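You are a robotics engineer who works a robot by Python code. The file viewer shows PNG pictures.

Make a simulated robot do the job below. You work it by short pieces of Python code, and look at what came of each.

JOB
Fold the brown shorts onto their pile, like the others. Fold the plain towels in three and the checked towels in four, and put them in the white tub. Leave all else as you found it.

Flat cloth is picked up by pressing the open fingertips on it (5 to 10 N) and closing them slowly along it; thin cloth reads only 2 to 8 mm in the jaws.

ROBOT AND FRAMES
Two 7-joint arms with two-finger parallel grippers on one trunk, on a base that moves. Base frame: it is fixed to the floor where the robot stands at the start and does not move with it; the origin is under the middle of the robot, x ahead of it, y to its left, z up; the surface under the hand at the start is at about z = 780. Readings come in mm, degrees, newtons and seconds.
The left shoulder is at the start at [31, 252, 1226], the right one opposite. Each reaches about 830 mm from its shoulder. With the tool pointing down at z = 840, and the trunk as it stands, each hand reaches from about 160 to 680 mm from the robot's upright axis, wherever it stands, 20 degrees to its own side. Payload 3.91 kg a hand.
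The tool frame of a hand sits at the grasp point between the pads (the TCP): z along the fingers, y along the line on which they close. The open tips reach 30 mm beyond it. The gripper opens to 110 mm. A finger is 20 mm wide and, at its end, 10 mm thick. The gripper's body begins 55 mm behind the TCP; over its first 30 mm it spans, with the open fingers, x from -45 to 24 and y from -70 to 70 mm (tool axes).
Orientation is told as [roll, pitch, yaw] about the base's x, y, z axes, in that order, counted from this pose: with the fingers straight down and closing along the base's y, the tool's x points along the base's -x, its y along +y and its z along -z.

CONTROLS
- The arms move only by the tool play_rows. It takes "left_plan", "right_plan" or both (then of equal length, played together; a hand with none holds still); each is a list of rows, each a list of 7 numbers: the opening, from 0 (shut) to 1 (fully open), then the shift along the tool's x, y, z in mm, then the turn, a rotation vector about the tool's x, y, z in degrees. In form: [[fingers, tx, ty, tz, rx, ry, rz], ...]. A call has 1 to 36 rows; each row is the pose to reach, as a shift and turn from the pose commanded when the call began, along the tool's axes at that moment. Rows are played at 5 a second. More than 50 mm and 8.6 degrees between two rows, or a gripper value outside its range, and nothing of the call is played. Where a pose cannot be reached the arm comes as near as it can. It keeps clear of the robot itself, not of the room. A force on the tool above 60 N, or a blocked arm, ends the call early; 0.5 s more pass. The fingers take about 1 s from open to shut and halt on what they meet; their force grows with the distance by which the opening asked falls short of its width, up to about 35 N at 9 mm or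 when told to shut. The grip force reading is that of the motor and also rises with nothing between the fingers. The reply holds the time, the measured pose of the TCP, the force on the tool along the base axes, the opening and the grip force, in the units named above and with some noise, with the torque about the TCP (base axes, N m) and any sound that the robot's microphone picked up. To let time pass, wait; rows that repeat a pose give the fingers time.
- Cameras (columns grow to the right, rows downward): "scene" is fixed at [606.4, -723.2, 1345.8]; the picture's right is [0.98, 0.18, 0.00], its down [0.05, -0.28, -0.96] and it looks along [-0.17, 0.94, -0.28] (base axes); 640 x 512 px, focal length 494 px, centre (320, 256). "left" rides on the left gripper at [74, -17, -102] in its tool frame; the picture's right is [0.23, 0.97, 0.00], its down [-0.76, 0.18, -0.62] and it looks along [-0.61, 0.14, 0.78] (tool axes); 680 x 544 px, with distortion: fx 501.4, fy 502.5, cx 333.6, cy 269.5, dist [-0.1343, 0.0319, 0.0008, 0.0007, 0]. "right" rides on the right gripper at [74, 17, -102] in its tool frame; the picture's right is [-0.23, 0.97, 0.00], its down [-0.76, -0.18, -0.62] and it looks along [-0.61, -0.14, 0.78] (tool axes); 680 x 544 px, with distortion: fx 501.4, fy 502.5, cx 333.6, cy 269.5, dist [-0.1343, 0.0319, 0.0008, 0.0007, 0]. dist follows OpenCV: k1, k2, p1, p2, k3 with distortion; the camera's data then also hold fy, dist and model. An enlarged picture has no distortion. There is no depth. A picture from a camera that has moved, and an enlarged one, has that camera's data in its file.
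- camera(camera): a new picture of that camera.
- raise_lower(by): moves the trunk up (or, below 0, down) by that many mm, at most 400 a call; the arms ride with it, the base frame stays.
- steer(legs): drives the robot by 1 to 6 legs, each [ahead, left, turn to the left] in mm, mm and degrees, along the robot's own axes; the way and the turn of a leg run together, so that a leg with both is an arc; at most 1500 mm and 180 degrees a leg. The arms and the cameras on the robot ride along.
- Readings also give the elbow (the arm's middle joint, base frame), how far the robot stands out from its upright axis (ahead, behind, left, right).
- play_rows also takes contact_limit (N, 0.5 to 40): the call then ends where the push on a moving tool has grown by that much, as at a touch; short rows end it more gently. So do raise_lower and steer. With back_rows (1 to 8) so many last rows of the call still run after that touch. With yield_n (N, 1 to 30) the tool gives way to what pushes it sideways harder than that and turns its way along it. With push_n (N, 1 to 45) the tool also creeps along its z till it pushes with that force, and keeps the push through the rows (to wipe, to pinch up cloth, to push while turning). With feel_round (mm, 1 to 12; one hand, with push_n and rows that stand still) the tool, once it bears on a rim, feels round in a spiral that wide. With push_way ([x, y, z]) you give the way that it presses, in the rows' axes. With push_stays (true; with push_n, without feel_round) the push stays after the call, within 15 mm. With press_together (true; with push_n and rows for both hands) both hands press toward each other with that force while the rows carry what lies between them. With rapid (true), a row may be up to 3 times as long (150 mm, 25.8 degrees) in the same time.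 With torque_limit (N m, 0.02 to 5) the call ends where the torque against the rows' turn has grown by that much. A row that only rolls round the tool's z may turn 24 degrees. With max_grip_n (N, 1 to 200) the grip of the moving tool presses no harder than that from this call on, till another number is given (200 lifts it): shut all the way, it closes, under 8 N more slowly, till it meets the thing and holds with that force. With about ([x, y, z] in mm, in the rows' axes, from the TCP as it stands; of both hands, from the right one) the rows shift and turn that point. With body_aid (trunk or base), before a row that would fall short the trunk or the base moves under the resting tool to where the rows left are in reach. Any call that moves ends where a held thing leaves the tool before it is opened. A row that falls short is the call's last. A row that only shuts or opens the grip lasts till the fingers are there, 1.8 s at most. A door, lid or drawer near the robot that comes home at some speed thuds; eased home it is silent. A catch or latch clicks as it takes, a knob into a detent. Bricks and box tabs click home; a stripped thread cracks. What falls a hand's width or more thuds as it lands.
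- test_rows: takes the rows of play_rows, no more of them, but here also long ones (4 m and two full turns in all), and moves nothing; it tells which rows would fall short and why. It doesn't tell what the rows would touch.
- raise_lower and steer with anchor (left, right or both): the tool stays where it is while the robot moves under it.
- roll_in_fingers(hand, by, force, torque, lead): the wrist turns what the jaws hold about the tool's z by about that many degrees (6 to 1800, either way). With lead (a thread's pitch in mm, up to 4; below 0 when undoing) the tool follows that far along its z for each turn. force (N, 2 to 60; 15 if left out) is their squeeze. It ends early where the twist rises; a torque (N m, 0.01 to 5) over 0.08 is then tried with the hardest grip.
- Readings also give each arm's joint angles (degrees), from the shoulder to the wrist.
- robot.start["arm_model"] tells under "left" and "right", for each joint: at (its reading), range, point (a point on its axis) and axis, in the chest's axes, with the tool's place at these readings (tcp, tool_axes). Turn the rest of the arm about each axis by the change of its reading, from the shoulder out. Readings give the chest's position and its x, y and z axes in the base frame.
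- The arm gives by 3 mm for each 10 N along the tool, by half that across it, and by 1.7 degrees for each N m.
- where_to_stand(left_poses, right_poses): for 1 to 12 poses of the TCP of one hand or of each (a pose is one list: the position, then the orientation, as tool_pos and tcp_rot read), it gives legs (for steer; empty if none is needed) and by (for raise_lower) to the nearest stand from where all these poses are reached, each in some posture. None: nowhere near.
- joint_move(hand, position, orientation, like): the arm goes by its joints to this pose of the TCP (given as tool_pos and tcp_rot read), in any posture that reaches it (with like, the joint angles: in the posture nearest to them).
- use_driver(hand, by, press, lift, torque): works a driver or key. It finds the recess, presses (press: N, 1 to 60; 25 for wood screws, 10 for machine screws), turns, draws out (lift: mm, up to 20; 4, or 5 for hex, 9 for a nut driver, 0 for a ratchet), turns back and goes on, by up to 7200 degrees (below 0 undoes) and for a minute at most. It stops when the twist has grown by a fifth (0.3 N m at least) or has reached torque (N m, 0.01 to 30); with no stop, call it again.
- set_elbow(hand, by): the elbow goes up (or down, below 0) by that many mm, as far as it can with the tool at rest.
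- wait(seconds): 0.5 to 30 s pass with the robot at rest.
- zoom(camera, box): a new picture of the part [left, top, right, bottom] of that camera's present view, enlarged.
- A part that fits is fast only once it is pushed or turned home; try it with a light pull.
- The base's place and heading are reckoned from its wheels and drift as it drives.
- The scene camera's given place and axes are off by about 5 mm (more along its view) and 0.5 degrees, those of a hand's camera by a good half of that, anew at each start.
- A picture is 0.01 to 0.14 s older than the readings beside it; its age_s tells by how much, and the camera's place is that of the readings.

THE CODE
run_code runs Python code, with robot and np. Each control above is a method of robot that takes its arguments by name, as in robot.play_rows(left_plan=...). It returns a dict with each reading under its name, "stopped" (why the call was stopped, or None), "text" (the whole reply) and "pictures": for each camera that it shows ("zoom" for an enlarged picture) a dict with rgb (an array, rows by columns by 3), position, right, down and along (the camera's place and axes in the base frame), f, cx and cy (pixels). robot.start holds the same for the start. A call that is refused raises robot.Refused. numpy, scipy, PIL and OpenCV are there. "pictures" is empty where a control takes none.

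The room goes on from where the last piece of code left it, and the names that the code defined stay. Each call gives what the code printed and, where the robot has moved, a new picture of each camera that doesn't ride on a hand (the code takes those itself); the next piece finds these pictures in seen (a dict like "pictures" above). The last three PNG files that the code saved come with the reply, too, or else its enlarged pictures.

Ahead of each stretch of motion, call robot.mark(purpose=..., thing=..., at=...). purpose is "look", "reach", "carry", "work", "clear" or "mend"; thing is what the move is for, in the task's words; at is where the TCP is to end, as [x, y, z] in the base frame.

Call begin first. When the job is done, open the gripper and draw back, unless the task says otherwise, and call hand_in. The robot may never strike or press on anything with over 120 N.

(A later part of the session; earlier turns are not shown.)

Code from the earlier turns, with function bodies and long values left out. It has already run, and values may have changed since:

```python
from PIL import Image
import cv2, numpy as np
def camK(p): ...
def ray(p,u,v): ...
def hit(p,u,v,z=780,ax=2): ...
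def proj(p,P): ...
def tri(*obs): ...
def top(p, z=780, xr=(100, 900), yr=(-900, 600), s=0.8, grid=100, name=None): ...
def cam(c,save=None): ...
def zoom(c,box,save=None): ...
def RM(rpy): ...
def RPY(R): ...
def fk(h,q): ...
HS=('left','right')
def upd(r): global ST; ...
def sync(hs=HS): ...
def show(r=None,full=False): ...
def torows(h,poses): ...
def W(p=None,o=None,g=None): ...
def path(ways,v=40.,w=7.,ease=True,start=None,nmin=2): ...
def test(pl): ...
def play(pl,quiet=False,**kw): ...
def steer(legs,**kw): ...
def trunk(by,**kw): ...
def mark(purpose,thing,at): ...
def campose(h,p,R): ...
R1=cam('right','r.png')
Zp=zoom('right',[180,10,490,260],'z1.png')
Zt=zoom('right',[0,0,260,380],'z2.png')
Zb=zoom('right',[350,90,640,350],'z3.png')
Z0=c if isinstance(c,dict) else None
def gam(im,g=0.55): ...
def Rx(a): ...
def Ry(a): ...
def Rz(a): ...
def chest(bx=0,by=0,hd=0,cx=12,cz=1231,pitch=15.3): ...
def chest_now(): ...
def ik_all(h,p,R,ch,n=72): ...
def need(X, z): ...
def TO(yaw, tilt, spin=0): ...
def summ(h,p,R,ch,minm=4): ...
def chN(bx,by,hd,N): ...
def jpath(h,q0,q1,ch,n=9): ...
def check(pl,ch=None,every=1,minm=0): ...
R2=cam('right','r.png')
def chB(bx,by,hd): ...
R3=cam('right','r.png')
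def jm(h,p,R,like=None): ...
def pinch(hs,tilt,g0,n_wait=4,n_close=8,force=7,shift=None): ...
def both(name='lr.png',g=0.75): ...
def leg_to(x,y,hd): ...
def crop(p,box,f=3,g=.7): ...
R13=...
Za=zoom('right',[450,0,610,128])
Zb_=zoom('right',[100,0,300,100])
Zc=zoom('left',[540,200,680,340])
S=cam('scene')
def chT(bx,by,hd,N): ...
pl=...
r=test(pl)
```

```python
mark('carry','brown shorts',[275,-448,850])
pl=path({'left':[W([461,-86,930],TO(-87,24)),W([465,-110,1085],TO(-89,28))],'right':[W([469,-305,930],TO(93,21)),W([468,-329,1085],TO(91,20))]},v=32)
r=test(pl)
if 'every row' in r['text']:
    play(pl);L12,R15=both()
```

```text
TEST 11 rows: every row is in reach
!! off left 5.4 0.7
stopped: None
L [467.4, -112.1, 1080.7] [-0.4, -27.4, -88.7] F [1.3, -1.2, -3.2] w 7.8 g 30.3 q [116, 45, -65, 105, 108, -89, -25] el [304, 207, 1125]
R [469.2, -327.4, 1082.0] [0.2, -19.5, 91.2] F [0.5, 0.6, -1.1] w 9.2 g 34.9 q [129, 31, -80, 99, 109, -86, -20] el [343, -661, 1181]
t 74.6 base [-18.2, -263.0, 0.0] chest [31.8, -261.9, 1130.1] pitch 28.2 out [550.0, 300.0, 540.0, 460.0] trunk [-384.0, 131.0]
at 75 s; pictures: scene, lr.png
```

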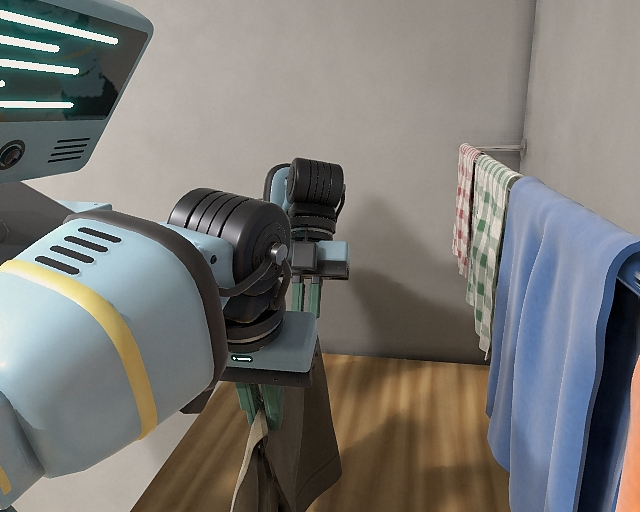

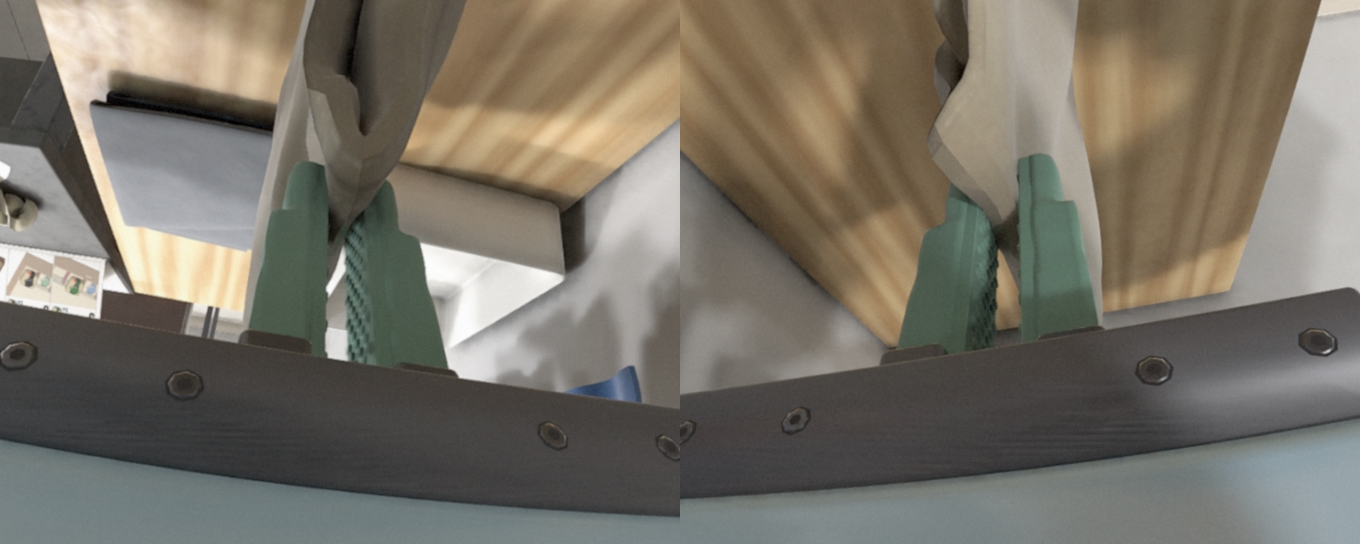

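```python
S=cam('scene');Zs=zoom('scene',[170,300,420,512]);Image.fromarray(gam(Zs['rgb'],.6)).save('z1.png')
print(hit(S,341,475,-88,1),hit(S,318,335,-112,1))
Zl=zoom('left',[60,60,300,260]);Image.fromarray(gam(Zl['rgb'],.7)).save('z2.png')
print('pile near-left',tri((L12,91,102),(Zp,163,35)),'lower',tri((L12,108,93),(Zp,190,37)))
print('tub',tri((L12,564,275),(Z0,298,480)),hit(L12,564,275,880),hit(L12,558,208,780))
```

```text
[521.9 -88.  800.4] [ 490.3 -112.  1047.6]
pile near-left (array([ 251.1, -423.2,  809.3]), [1.5, 1.5]) lower (array([ 263.9, -423.3,  793.6]), [1.3, 1.3])
tub (array([ 796.9, -446. ,  883.7]), [3.3, 3.3]) [ 796.7 -449.8  880. ] [ 806.1 -460.8  780. ]
at 80 s; pictures: z1.png, z2.png
```

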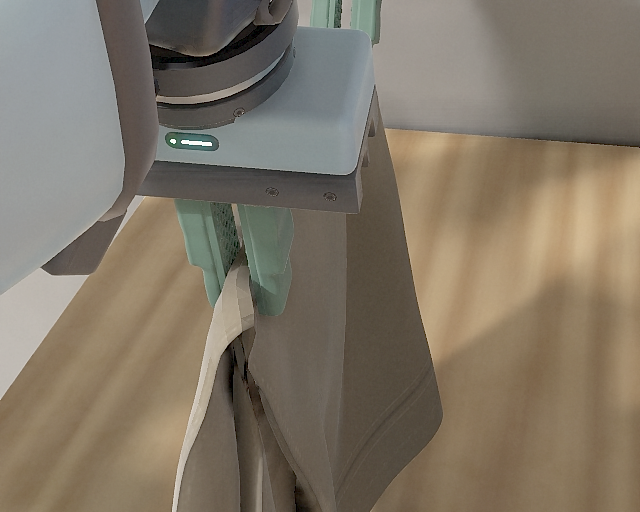

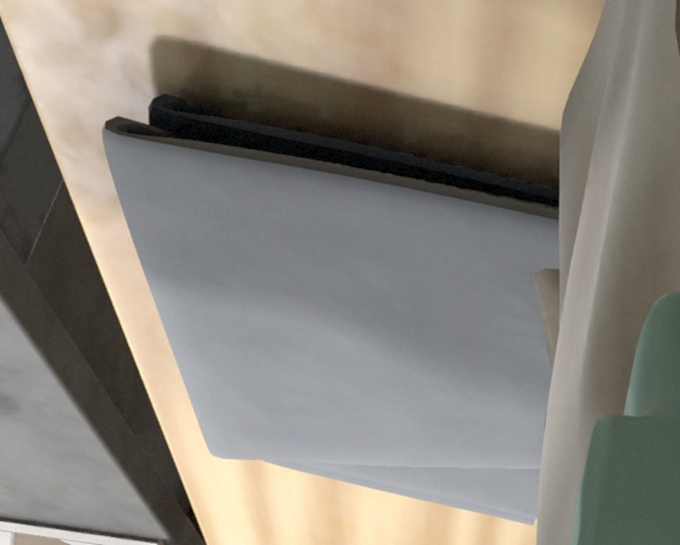

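```python
pl=path({'left':[W([478,-230,1112],TO(-90,32)),W([492,-447,1108],TO(-90,36)),W([488,-447,1020],TO(-90,34))],
         'right':[W([478,-446,1112],TO(90,18)),W([490,-663,1108],TO(90,14)),W([486,-663,1020],TO(90,15))]},v=28)
pl_b=path({'left':[W([440,-447,995]),W([283,-448,856],TO(-90,30))],'right':[W([438,-663,995]),W([283,-664,856])]},v=20,start={h:pl[h][-1] for h in HS})
al={h:pl[h]+pl_b[h] for h in HS};check(al,every=3);r=test(al)
if 'every row' in r['text']:
    play(pl);L13,R16=both()
```

```text
left outermost elbow y / joint margin: 211/37 165/37 103/41 13/32 -53/21 -53/21 -50/21 -38/23 -34/24 -38/23 -47/22 -54/21 -54/21
right outermost elbow y / joint margin: -672/33 -712/26 -751/25 -784/23 -796/23 -805/26 -814/30 -831/35 -842/29 -847/21 -847/15 -846/12 -846/12
TEST 34 rows: every row is in reach
stopped: None
L [487.2, -447.2, 1019.7] [-0.1, -34.2, -90.1] F [1.5, -1.6, -2.1] w 7.8 g 29.8 q [116, -3, -77, 73, 93, -69, -16] el [381, -58, 1115]
R [487.2, -662.0, 1017.7] [0.3, -14.4, 90.0] F [-0.1, 1.1, -0.9] w 8.8 g 35.1 q [124, 67, -83, 92, 106, -96, -63] el [204, -810, 1137]
t 83.6 base [-18.1, -263.0, 0.0] chest [32.5, -262.1, 1128.2] pitch 28.3 out [570.0, 300.0, 310.0, 610.0] trunk [-384.0, 131.0]
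at 84 s; pictures: scene, lr.png
```

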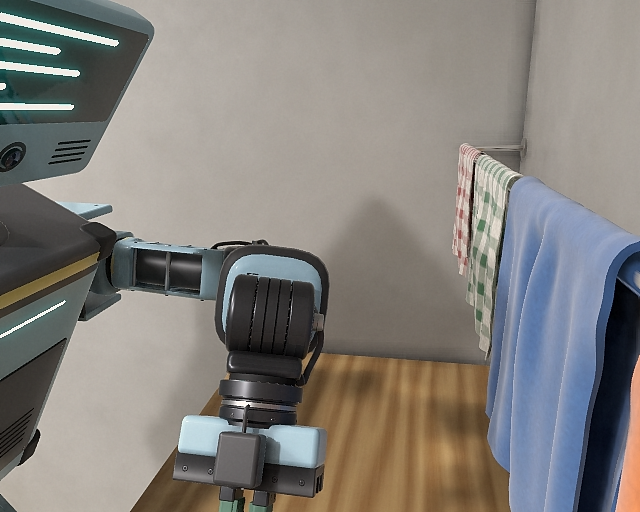

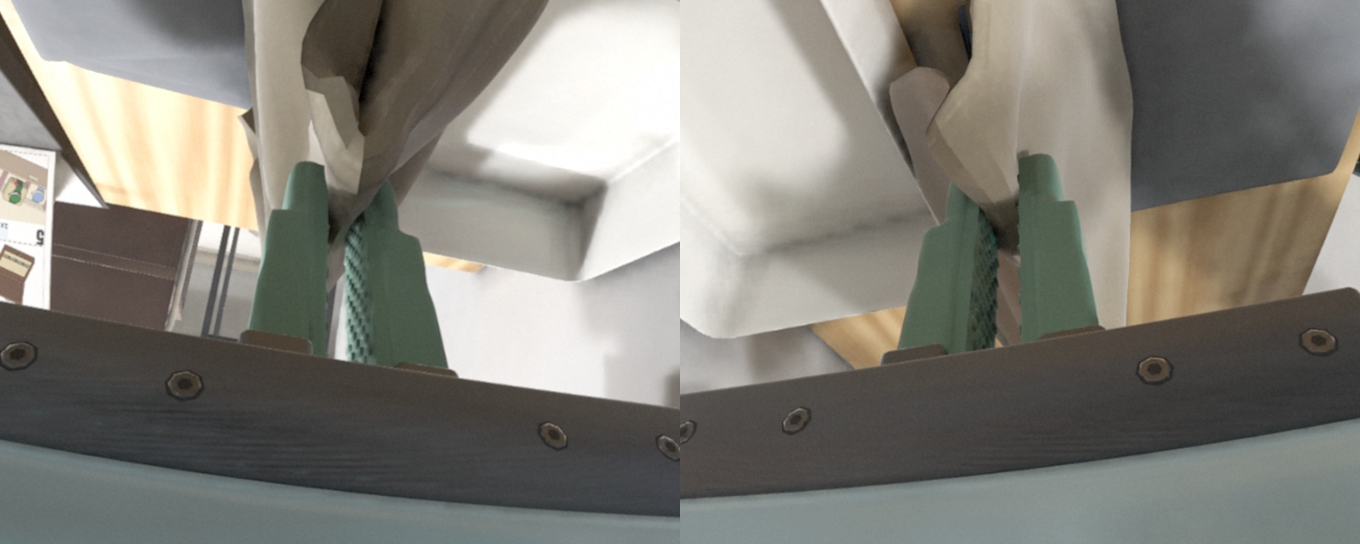

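```python
play(pl_b);L14,R17=both()
```

```text
stopped: None
L [281.7, -447.7, 856.9] [0.2, -30.3, -90.0] F [1.3, -1.6, -0.3] w 7.8 g 30.4 q [104, -3, -97, 108, 62, -61, 26] el [370, -57, 1035]
R [283.4, -663.6, 855.3] [0.2, -14.6, 90.1] F [1.0, 2.0, 1.9] w 8.8 g 35.3 q [103, 100, -93, 132, 93, -68, -62] el [20, -847, 1125]
t 88.3 base [-18.1, -263.0, 0.0] chest [32.1, -261.8, 1128.3] pitch 28.3 out [460.0, 300.0, 310.0, 650.0] trunk [-384.0, 131.0]
at 89 s; pictures: scene, lr.png
```

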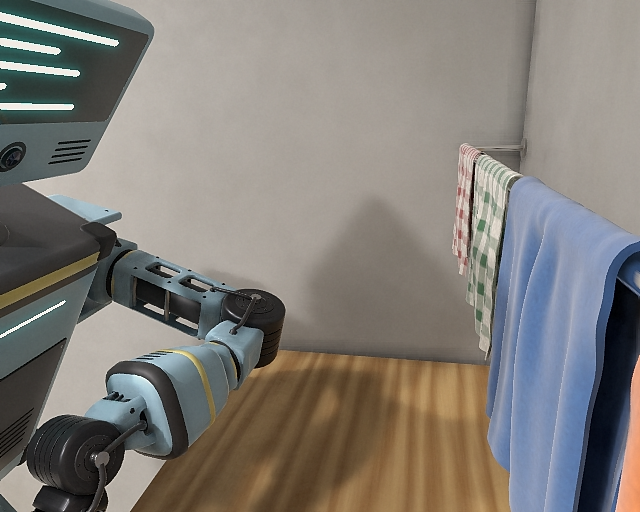

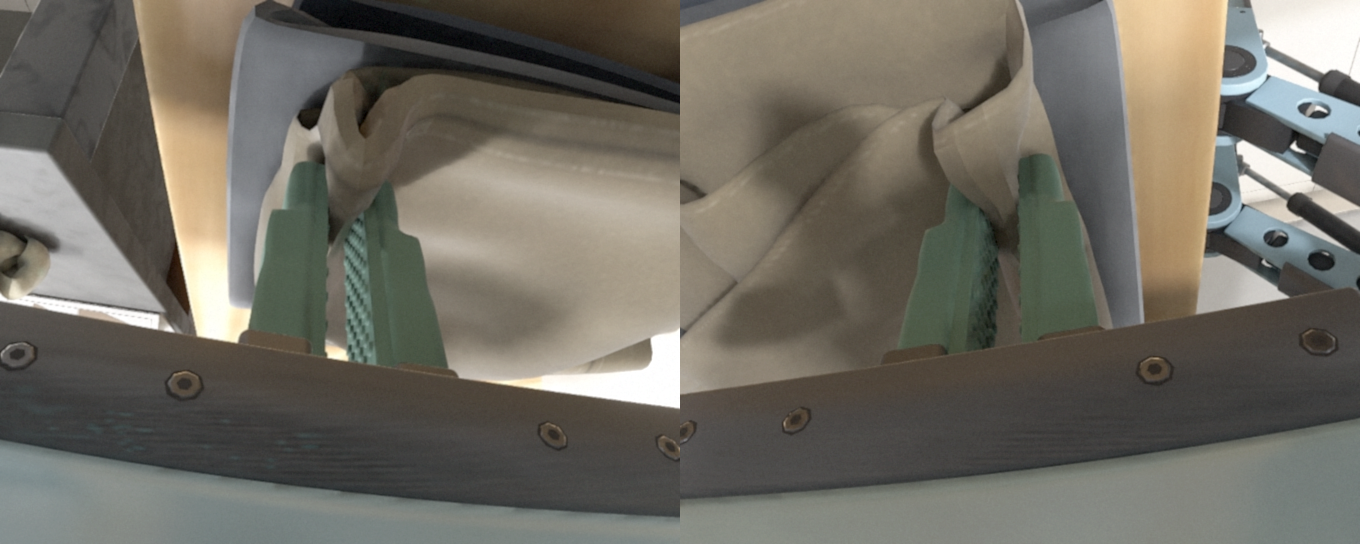

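```python
print('grey corner',hit(L14,252,10,809),'grey near edge',hit(L14,230,300,809),hit(R17,430,20,809),hit(R17,460,310,809))
print('grey left edge',hit(L14,400,50,809),hit(L14,675,108,809))
print('brown left edge',hit(L14,430,76,820),hit(L14,675,114,818))
print('waist corner',hit(L14,651,340,820),hit(L14,651,340,810),hit(L14,645,365,815))
print('legs outer',hit(R17,5,32,812),hit(R17,150,0,812))
print('near bulge',hit(L14,262,215,815),hit(R17,400,215,815),hit(R17,430,320,815))
a=zoom('left',[440,230,680,420],'z1.png');b=zoom('right',[0,0,340,390],'z2.png')
```

```text
grey corner [ 250.7 -422.4  809. ] grey near edge [ 247.7 -671.   809. ] [ 249.2 -693.5  809. ] [ 245.1 -545.4  809. ]
grey left edge [ 289.1 -424.2  809. ] [ 367.8 -416.7  809. ]
brown left edge [ 295.7 -419.5  820. ] [ 360.2 -410.9  818. ]
waist corner [ 503.2 -575.4  820. ] [ 530.1 -602.9  810. ] [ 565.  -647.1  815. ]
legs outer [ 355.2 -722.3  812. ] [ 315.7 -718.1  812. ]
near bulge [ 261.2 -520.3  815. ] [ 266.2 -627.4  815. ] [ 260.6 -551.2  815. ]
at 89 s; pictures: z1.png, z2.png
```

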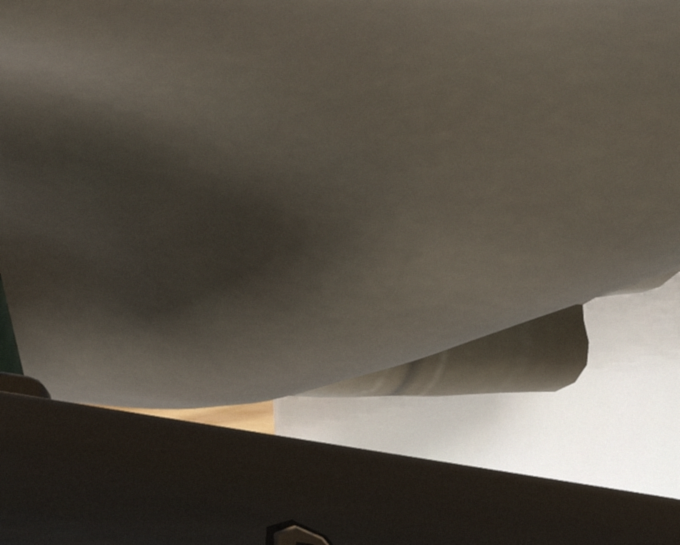

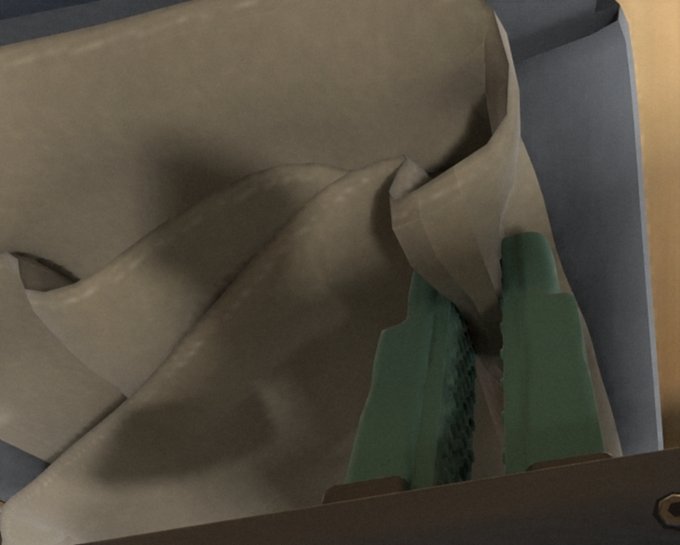

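```python
Zr=b
for uv,z in[((10,460),809),((15,255),825),((50,465),815),((130,400),818),((0,440),815),((270,170),825),((60,295),818),((0,510),822)]: print(uv,hit(Zr,*uv,z))
Image.fromarray(gam(top(R17,z=816,xr=(220,560),yr=(-760,-400),s=2.2,grid=50),.7)).save('t.png')
Z2=zoom('right',[0,130,140,350]);Image.fromarray(gam(Z2['rgb'],.7)).save('z1.png')
```

```text
(10, 460) [ 474.6 -601.6  809. ]
(15, 255) [ 382.8 -690.7  825. ]
(50, 465) [ 455.2 -602.2  815. ]
(130, 400) [ 402.1 -630.5  818. ]
(0, 440) [ 458.1 -620.4  815. ]
(270, 170) [ 320.8 -695.8  825. ]
(60, 295) [ 389.8 -672.9  818. ]
(0, 510) [ 483.3 -590.4  822. ]
at 89 s; pictures: t.png, z1.png
```

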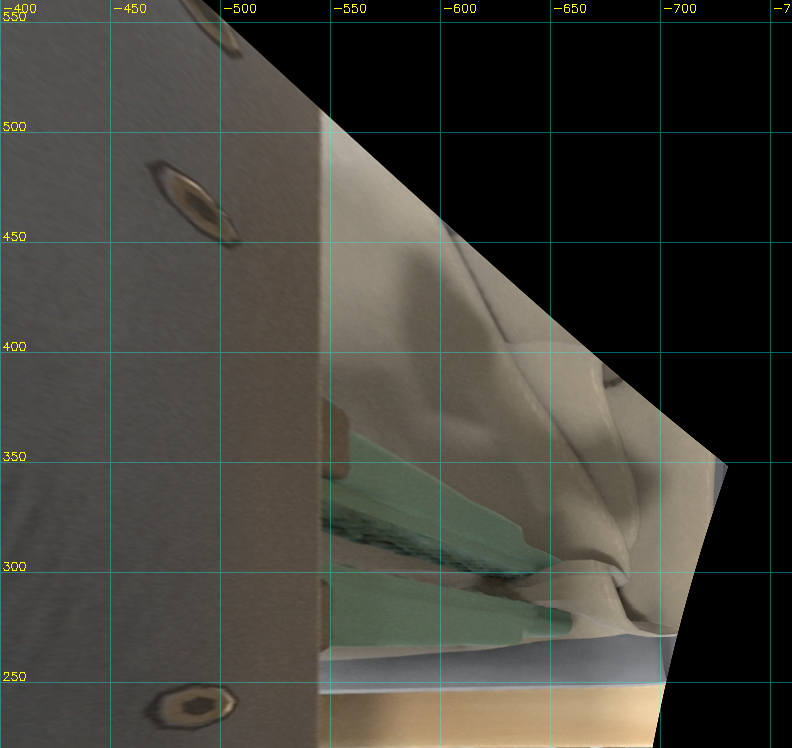

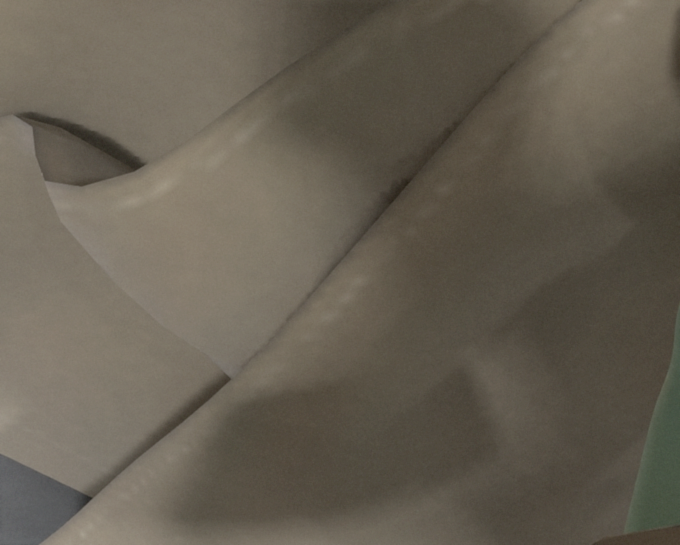

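```python
mark('mend','brown shorts, tucked hem',[283,-448,856])
pl=path({'left':[W([400,-447,1010],TO(-90,32)),W([485,-447,1112],TO(-90,35))],'right':[W([400,-663,1010],TO(90,10)),W([485,-663,1112],TO(90,4))]},v=38)
r=test(pl)
if 'every row' in r['text']:
    play(pl);L15,R18=both()
    Z=zoom('right',[130,0,530,320]);Image.fromarray(gam(Z['rgb'],.7)).save('z1.png')
```

```text
TEST 11 rows: every row is in reach
stopped: None
L [483.4, -447.5, 1111.0] [0.1, -35.1, -89.9] F [1.3, -2.6, -3.6] w 7.8 g 30.3 q [124, -5, -71, 69, 98, -75, -15] el [376, -67, 1165]
R [486.8, -661.8, 1109.7] [0.1, -3.7, 89.8] F [0.2, 1.9, -1.0] w 8.8 g 34.3 q [133, 61, -80, 89, 101, -112, -58] el [230, -790, 1174]
t 91.5 base [-18.2, -263.0, 0.0] chest [32.1, -262.0, 1129.5] pitch 28.2 out [560.0, 300.0, 310.0, 590.0] trunk [-384.0, 131.0]
at 93 s; pictures: scene, lr.png, z1.png
```

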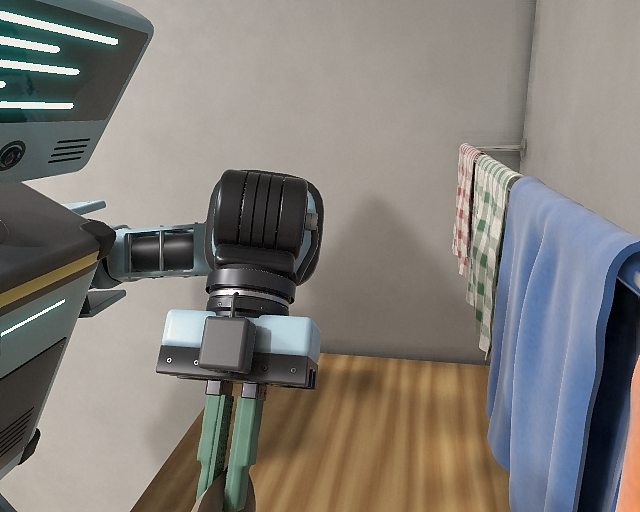

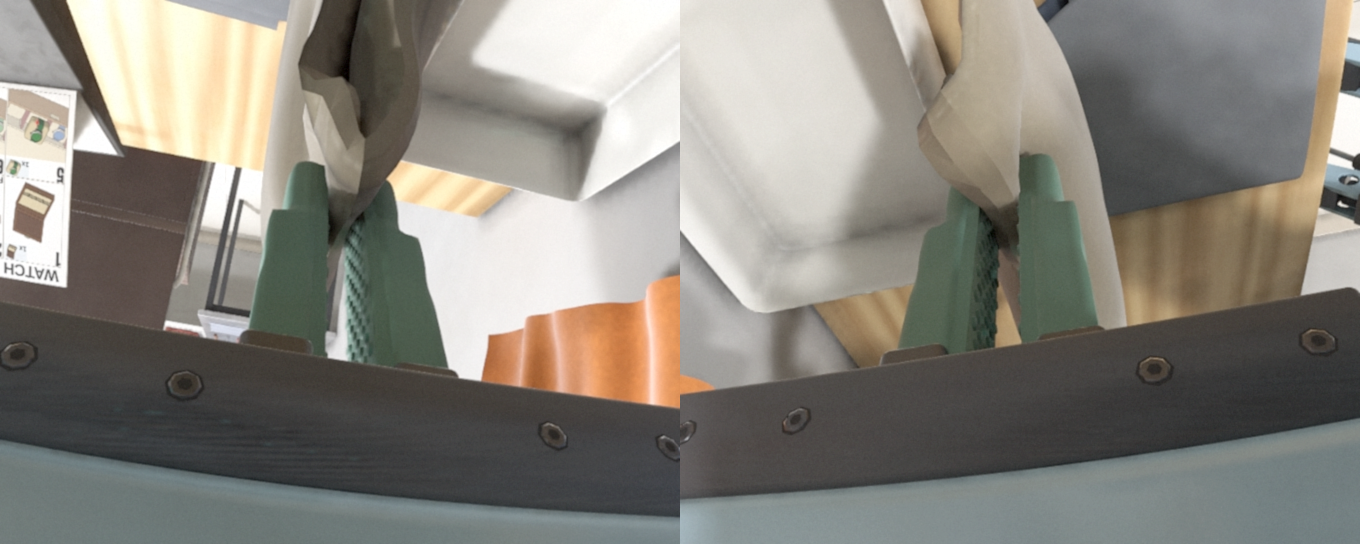

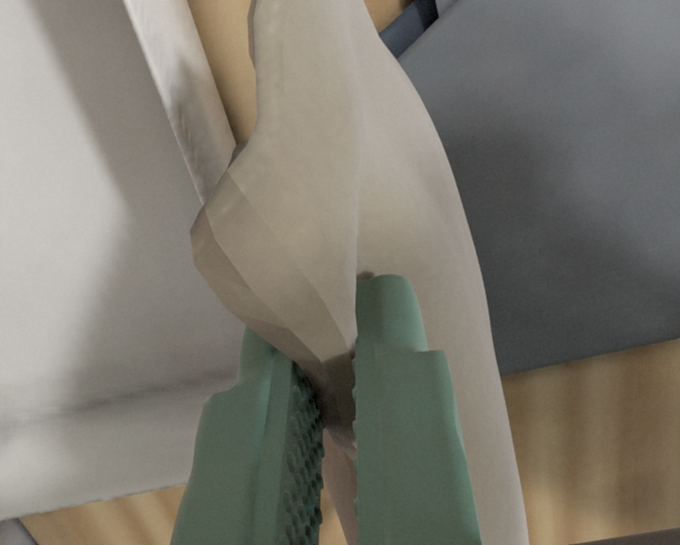

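```python
pl=path({'left':[W([515,-447,1075],TO(-90,34)),W([532,-447,1030],TO(-90,32))],'right':[W([515,-663,1075],TO(90,16)),W([532,-663,1032],TO(90,21))]},v=25)
pl_b=path({'left':[W([480,-447,1016]),W([425,-448,998]),W([350,-449,940]),W([283,-451,857],TO(-90,28))],'right':[W([480,-664,1018]),W([425,-664,1000]),W([350,-665,941]),W([283,-667,857])]},v=22,start={h:pl[h][-1] for h in HS})
al={h:pl[h]+pl_b[h] for h in HS};r=test(al)
if 'every row' in r['text']:
    play(al);L16,R19=both()
    Image.fromarray(gam(top(R19,z=816,xr=(220,560),yr=(-760,-400),s=2.2,grid=50),.7)).save('t.png')
```

```text
TEST 23 rows: every row is in reach
stopped: None
L [282.2, -450.2, 857.5] [-0.1, -28.3, -89.9] F [2.4, -2.0, -1.3] w 7.8 g 30.4 q [105, -4, -97, 107, 64, -62, 25] el [370, -65, 1042]
R [283.8, -666.6, 857.4] [-0.2, -20.6, 90.2] F [1.4, 0.7, 4.4] w 9.2 g 34.6 q [105, 102, -96, 129, 100, -65, -69] el [11, -846, 1126]
t 99.0 base [-18.1, -263.0, 0.0] chest [32.0, -261.4, 1129.3] pitch 28.2 out [460.0, 300.0, 310.0, 650.0] trunk [-384.0, 131.0]
at 99 s; pictures: scene, lr.png, t.png
```

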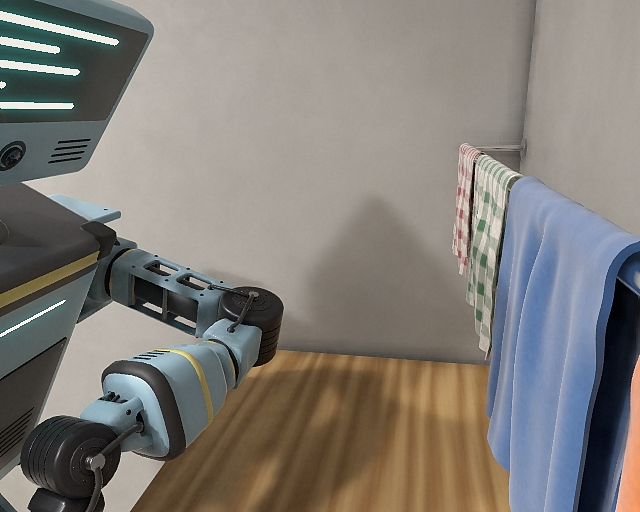

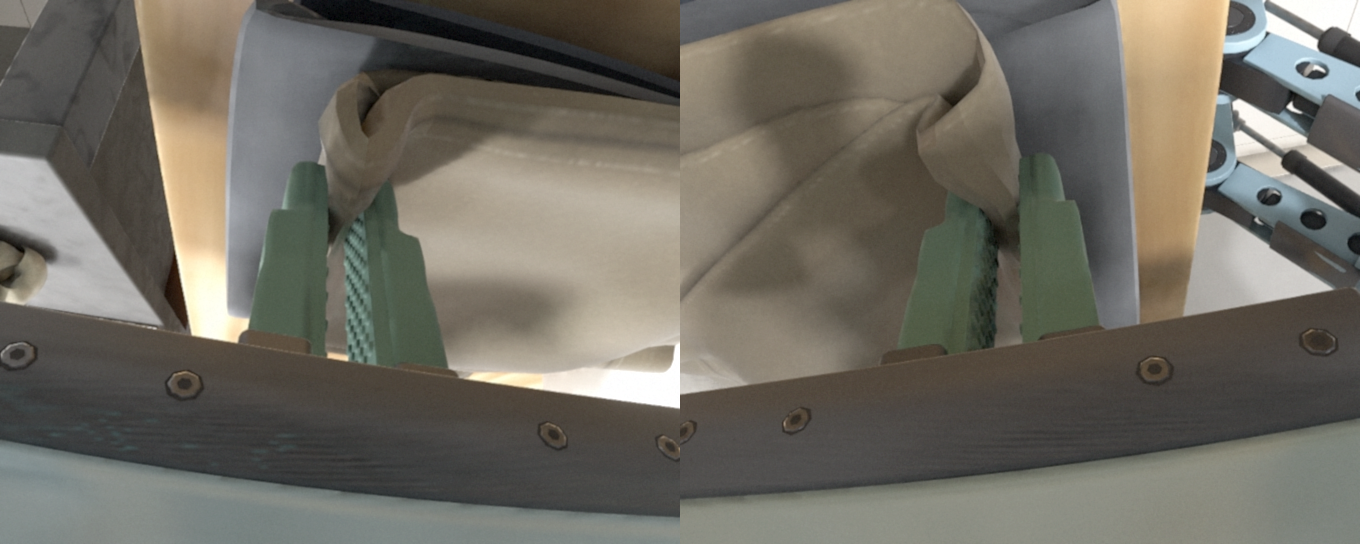

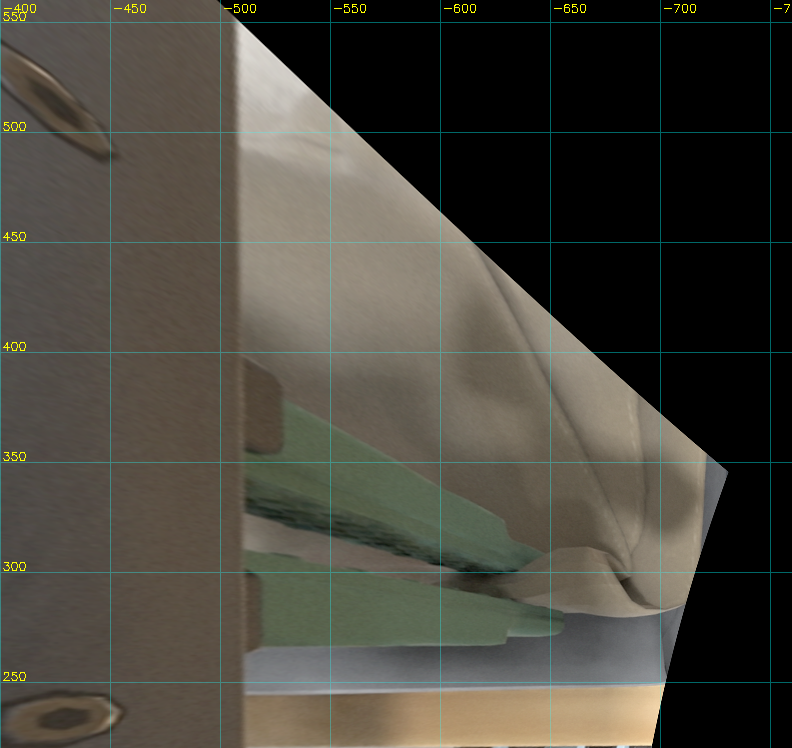

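```python
mark('clear','brown shorts',[235,-451,875])
pL=np.array([283,-451,857.]);pR=np.array([283,-667,857.])
def rel(p):return [W(p+[0,0,3],None,0.16),W(p+[-3,0,8],None,0.32),W(p+[-30,0,9],None,0.32),W(p+[-52,0,4],None,0.32)]
pl=path({'left':rel(pL),'right':rel(pR)},v=10,ease=False)
r=test(pl)
if 'every row' in r['text']:
    play(pl);L17,R20=both()
```

```text
TEST 7 rows: every row is in reach
stopped: None
L [229.6, -450.8, 861.4] [-0.1, -28.3, -89.9] F [1.0, -1.0, -1.2] w 35.0 g 0.0 q [104, -8, -98, 113, 59, -66, 35] el [365, -83, 1035]
R [231.7, -666.7, 860.0] [0.3, -20.5, 90.0] F [0.4, 0.3, -0.7] w 35.4 g 0.1 q [102, 111, -96, 136, 99, -64, -72] el [-39, -835, 1142]
t 101.0 base [-18.2, -263.0, 0.0] chest [32.0, -261.9, 1129.2] pitch 28.3 out [460.0, 300.0, 310.0, 640.0] trunk [-384.0, 131.0]
at 101 s; pictures: scene, lr.png
```

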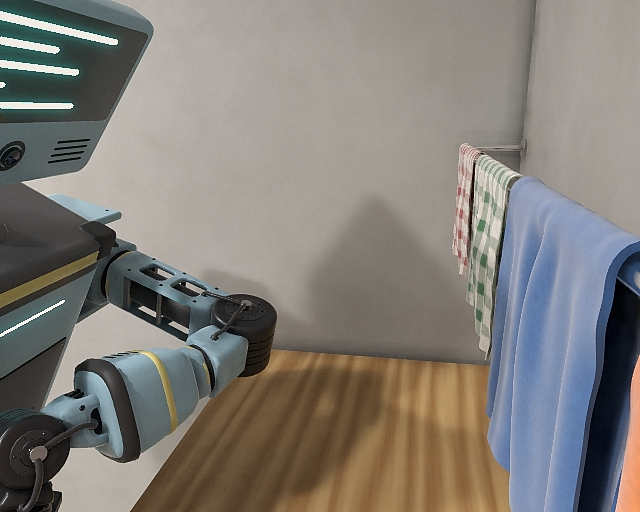

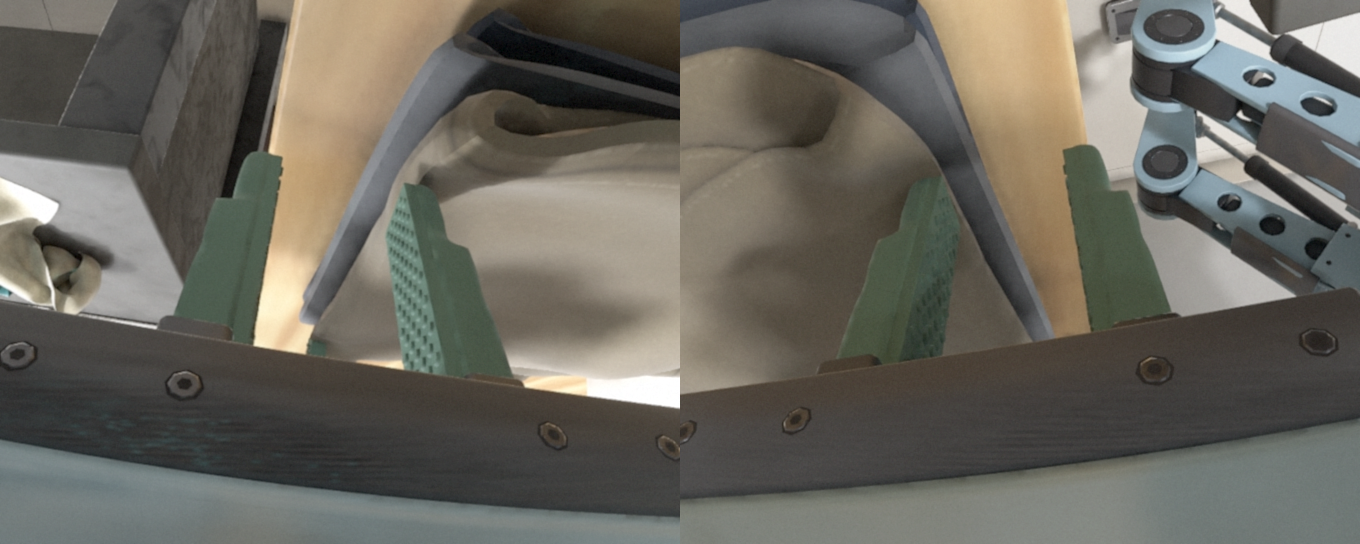

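```python
print('side table corner',tri((L17,135,170),(Zt,230,182)))
pl=path({'left':[W([245,-440,915],TO(-85,28),0.4),W([400,-300,1040],TO(-45,35),0.6)],'right':[W([245,-667,915],TO(85,16),0.4),W([275,-640,1085],TO(20,-2),0.9)]},v=40)
check(pl,every=3);r=test(pl)
if 'every row' in r['text']:
    mark('clear','brown shorts',[275,-640,1085])
    play(pl);L18,R21=both()
    Image.fromarray(gam(top(R21,z=818,xr=(200,620),yr=(-800,-360),s=2,grid=50),.7)).save('t.png')
```

```text
side table corner (array([ 123.7, -613.3,  752.8]), [0.1, 0.1])
left outermost elbow y / joint margin: -80/16 -59/20 -19/23 28/21 77/20 83/20
right outermost elbow y / joint margin: -834/7 -837/4 -846/5 -847/8 -844/10 -844/10
TEST 14 rows: every row is in reach
stopped: None
L [399.3, -299.6, 1039.7] [-0.2, -34.9, -45.0] F [0.9, -0.8, -1.0] w 66.0 g 0.1 q [118, 20, -76, 124, 68, -84, 59] el [373, 75, 1127]
R [275.8, -638.7, 1083.7] [-0.2, 2.2, 19.9] F [0.4, 0.3, -0.4] w 99.3 g 0.0 q [128, 86, -65, 134, 117, -115, 35] el [98, -844, 1141]
t 104.5 base [-18.1, -263.0, 0.0] chest [31.9, -261.9, 1129.6] pitch 28.2 out [470.0, 300.0, 400.0, 650.0] trunk [-384.0, 131.0]
at 104 s; pictures: scene, lr.png, t.png
```

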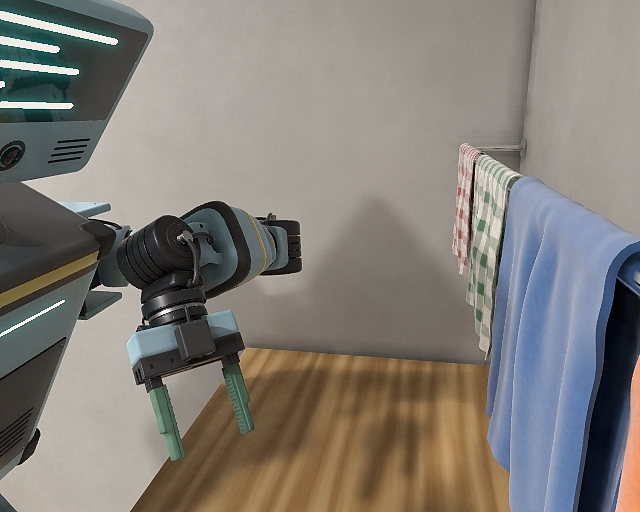

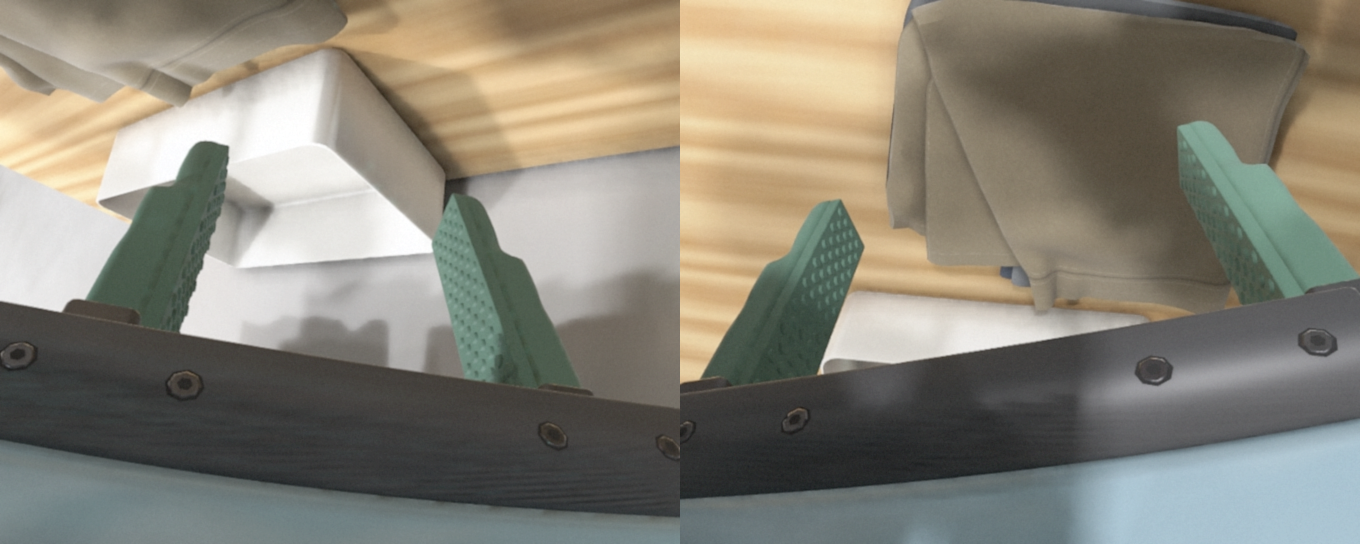

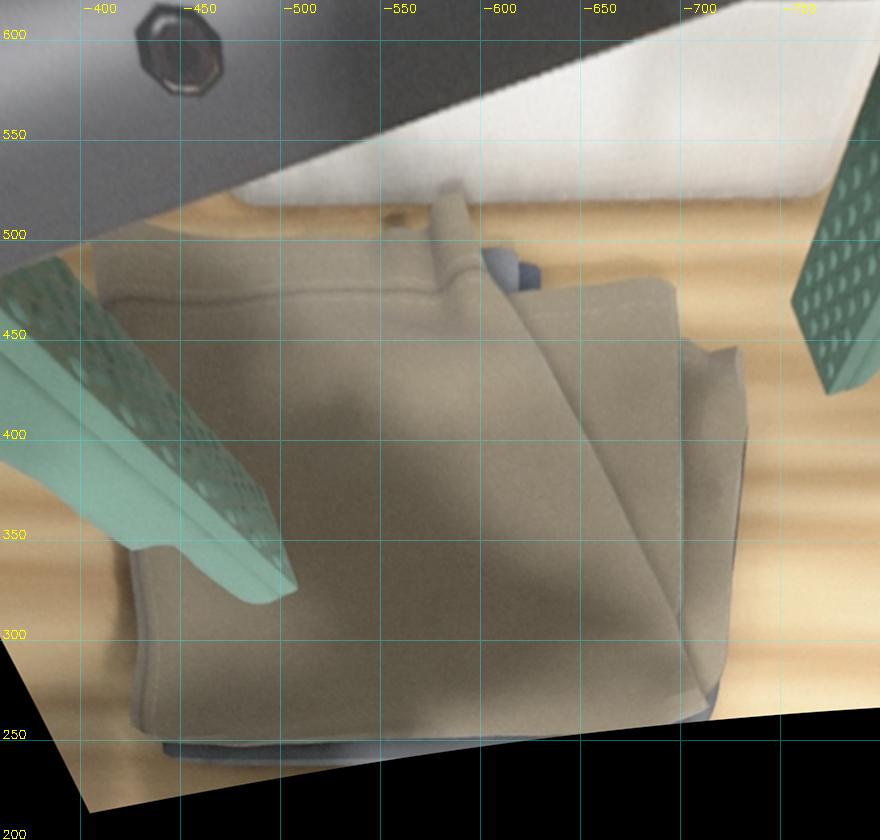

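```python
mark('reach','orange towel',[700,-530,1030])
pl=path({'left':[W([500,-400,1075],TO(-30,68),0.7)],'right':[W([510,-720,1075],TO(5,68),0.7)]},v=40)
check(pl,every=3);r=test(pl)
if 'every row' in r['text']:
    play(pl);L19,R22=both(g=0.9)
def front(p,x=700,yr=(-1100,400),zr=(850,1350),s=1.0,grid=50):
    H=int((zr[1]-zr[0])*s);Wd=int((yr[1]-yr[0])*s)
    Z=zr[1]-np.arange(H)/s;Y=yr[1]-np.arange(Wd)/s
    P=np.stack([np.full((H,Wd),x),np.repeat(Y[None],H,0),np.repeat(Z[:,None],Wd,1)],-1)
    uv=proj(p,P).astype(np.float32);im=cv2.remap(np.ascontiguousarray(p['rgb']),uv[...,0],uv[...,1],cv2.INTER_CUBIC);ov=im.copy()
    zs=range(int(np.ceil(zr[0]/grid))*grid,int(zr[1])+1,grid);ys=range(int(np.ceil(yr[0]/grid))*grid,int(yr[1])+1,grid)
    for z in zs: r_=int(round((zr[1]-z)*s));cv2.line(ov,(0,r_),(Wd,r_),(0,255,255),1)
    for y in ys: c_=int(round((yr[1]-y)*s));cv2.line(ov,(c_,0),(c_,H),(0,255,255),1)
    im=cv2.addWeighted(im,0.75,ov,0.25,0)
    for z in zs: cv2.putText(im,str(z),(2,int(round((zr[1]-z)*s))-2),0,0.4,(255,255,0),1)
    for y in ys: cv2.putText(im,str(y),(int(round((yr[1]-y)*s))+2,12),0,0.4,(255,255,0),1)
    return im
Image.fromarray(np.vstack([front(p,700,(-1150,-150),(920,1250),1.2) for p in(L19,R22)])).save('f.png')
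```

```text
left outermost elbow y / joint margin: 81/20 63/23 40/27 15/31 -6/29 -6/29
right outermost elbow y / joint margin: -844/10 -847/12 -848/14 -848/17 -847/22 -847/22
TEST 13 rows: every row is in reach
stopped: None
L [499.2, -400.0, 1075.4] [-0.7, -68.0, -29.6] F [0.7, -0.7, -1.2] w 76.2 g 0.1 q [115, 6, -82, 108, 24, -77, 76] el [384, -7, 1104]
R [510.2, -718.8, 1073.6] [-0.7, -67.5, 5.9] F [0.4, 0.4, -0.4] w 77.5 g 0.1 q [116, 95, -83, 122, 54, -34, 42] el [50, -848, 1123]
t 107.6 base [-18.2, -263.0, 0.0] chest [31.9, -261.8, 1129.2] pitch 28.2 out [570.0, 300.0, 320.0, 650.0] trunk [-384.0, 131.0]
at 108 s; pictures: scene, lr.png, f.png
```

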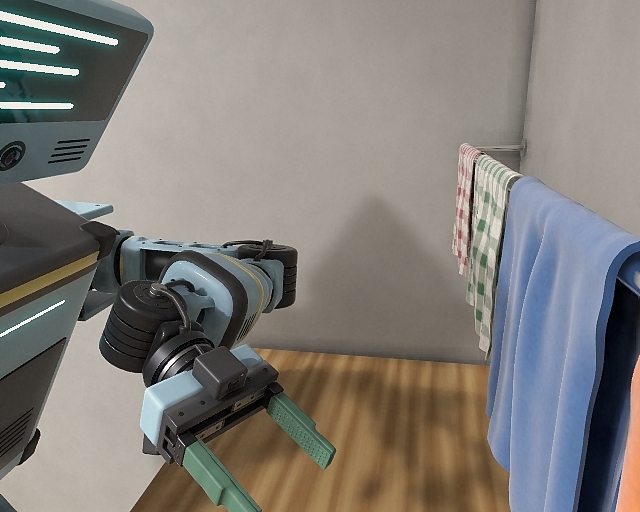

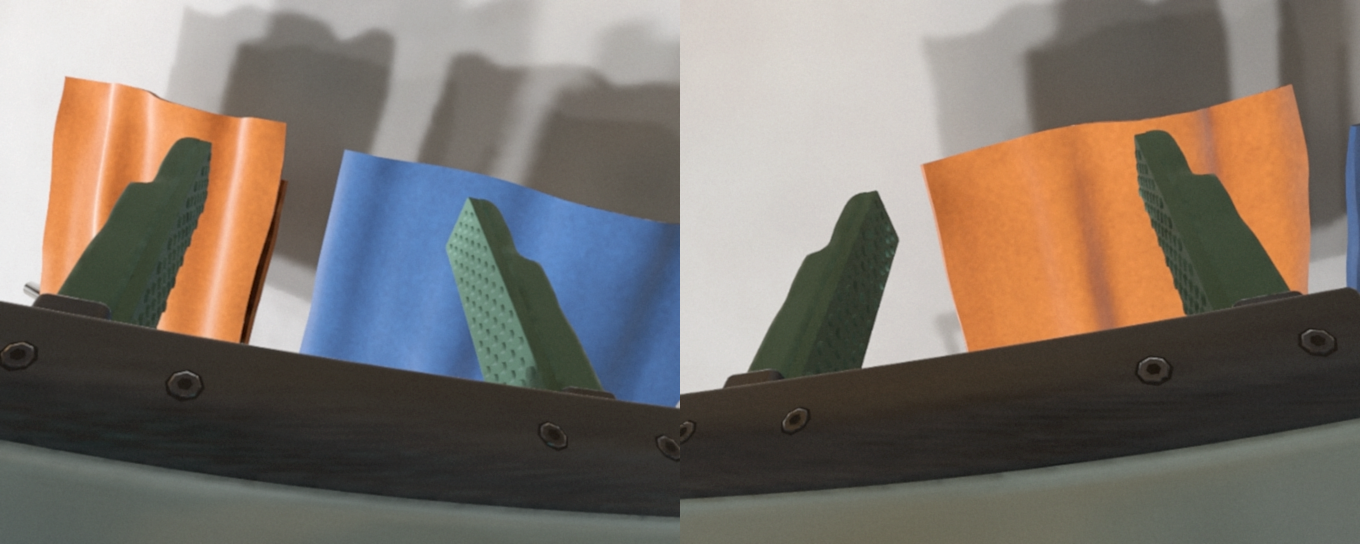

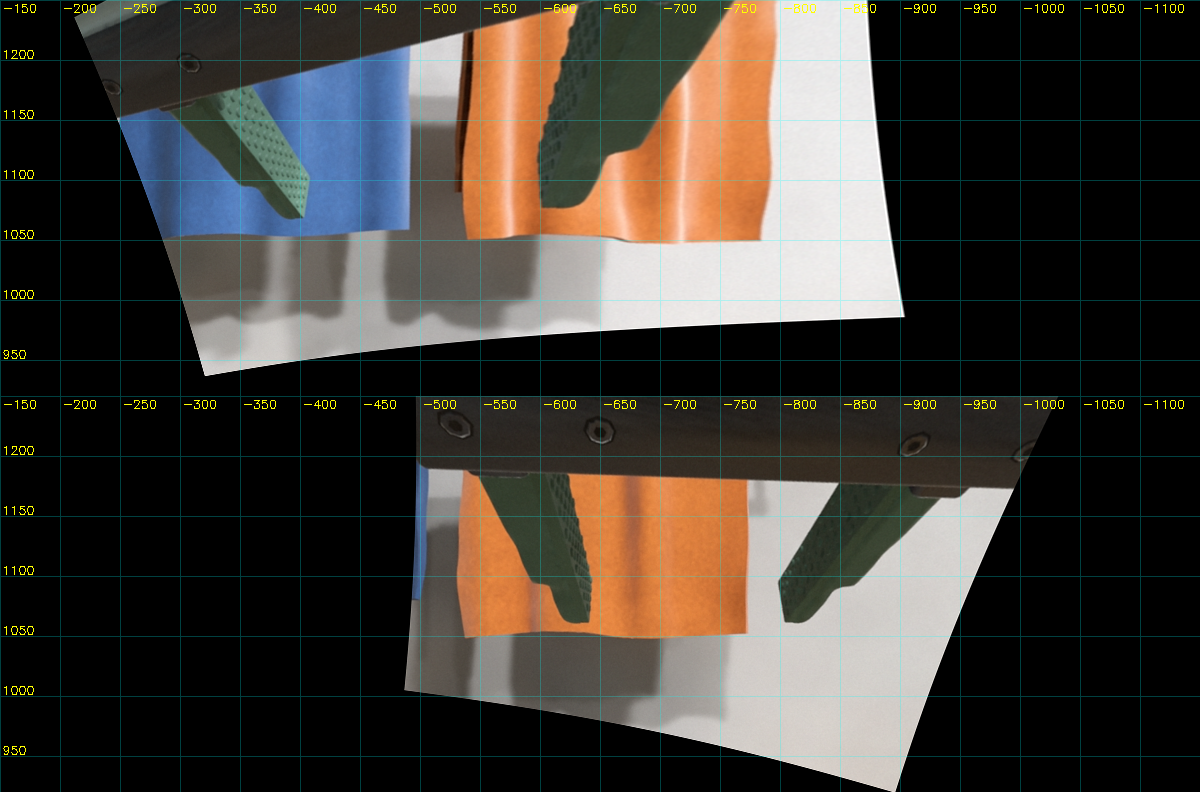

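```python
ZA=zoom('left',[220,90,400,234]);ZB=zoom('right',[540,60,680,172]);ZC=zoom('left',[0,50,220,330])
Image.fromarray(np.hstack([ZA['rgb'],ZB['rgb']])).save('z1.png');Image.fromarray(ZC['rgb']).save('z2.png')
print('orange front left',tri((L19,286,123),(R22,613,85)))
print('orange front right',tri((L19,66,76),(R22,242,164)))
print('orange back left',hit(L19,287,181,725,0))
print('blue front right',hit(L19,345,150,700,0),'blue back right',hit(R22,672,125,725,0))
print('rail end',hit(L19,27,288,715,0))
```

```text
orange front left (array([ 697.5, -537.5, 1050.2]), [0.6, 0.6])
orange front right (array([ 691.2, -769.8, 1050.9]), [1.4, 1.4])
orange back left [ 725.  -542.9 1093.9]
blue front right [ 700.  -490.  1059.6] blue back right [ 725.  -480.8 1083.6]
rail end [ 715.  -841.2 1283.9]
at 108 s; pictures: z1.png, z2.png
```

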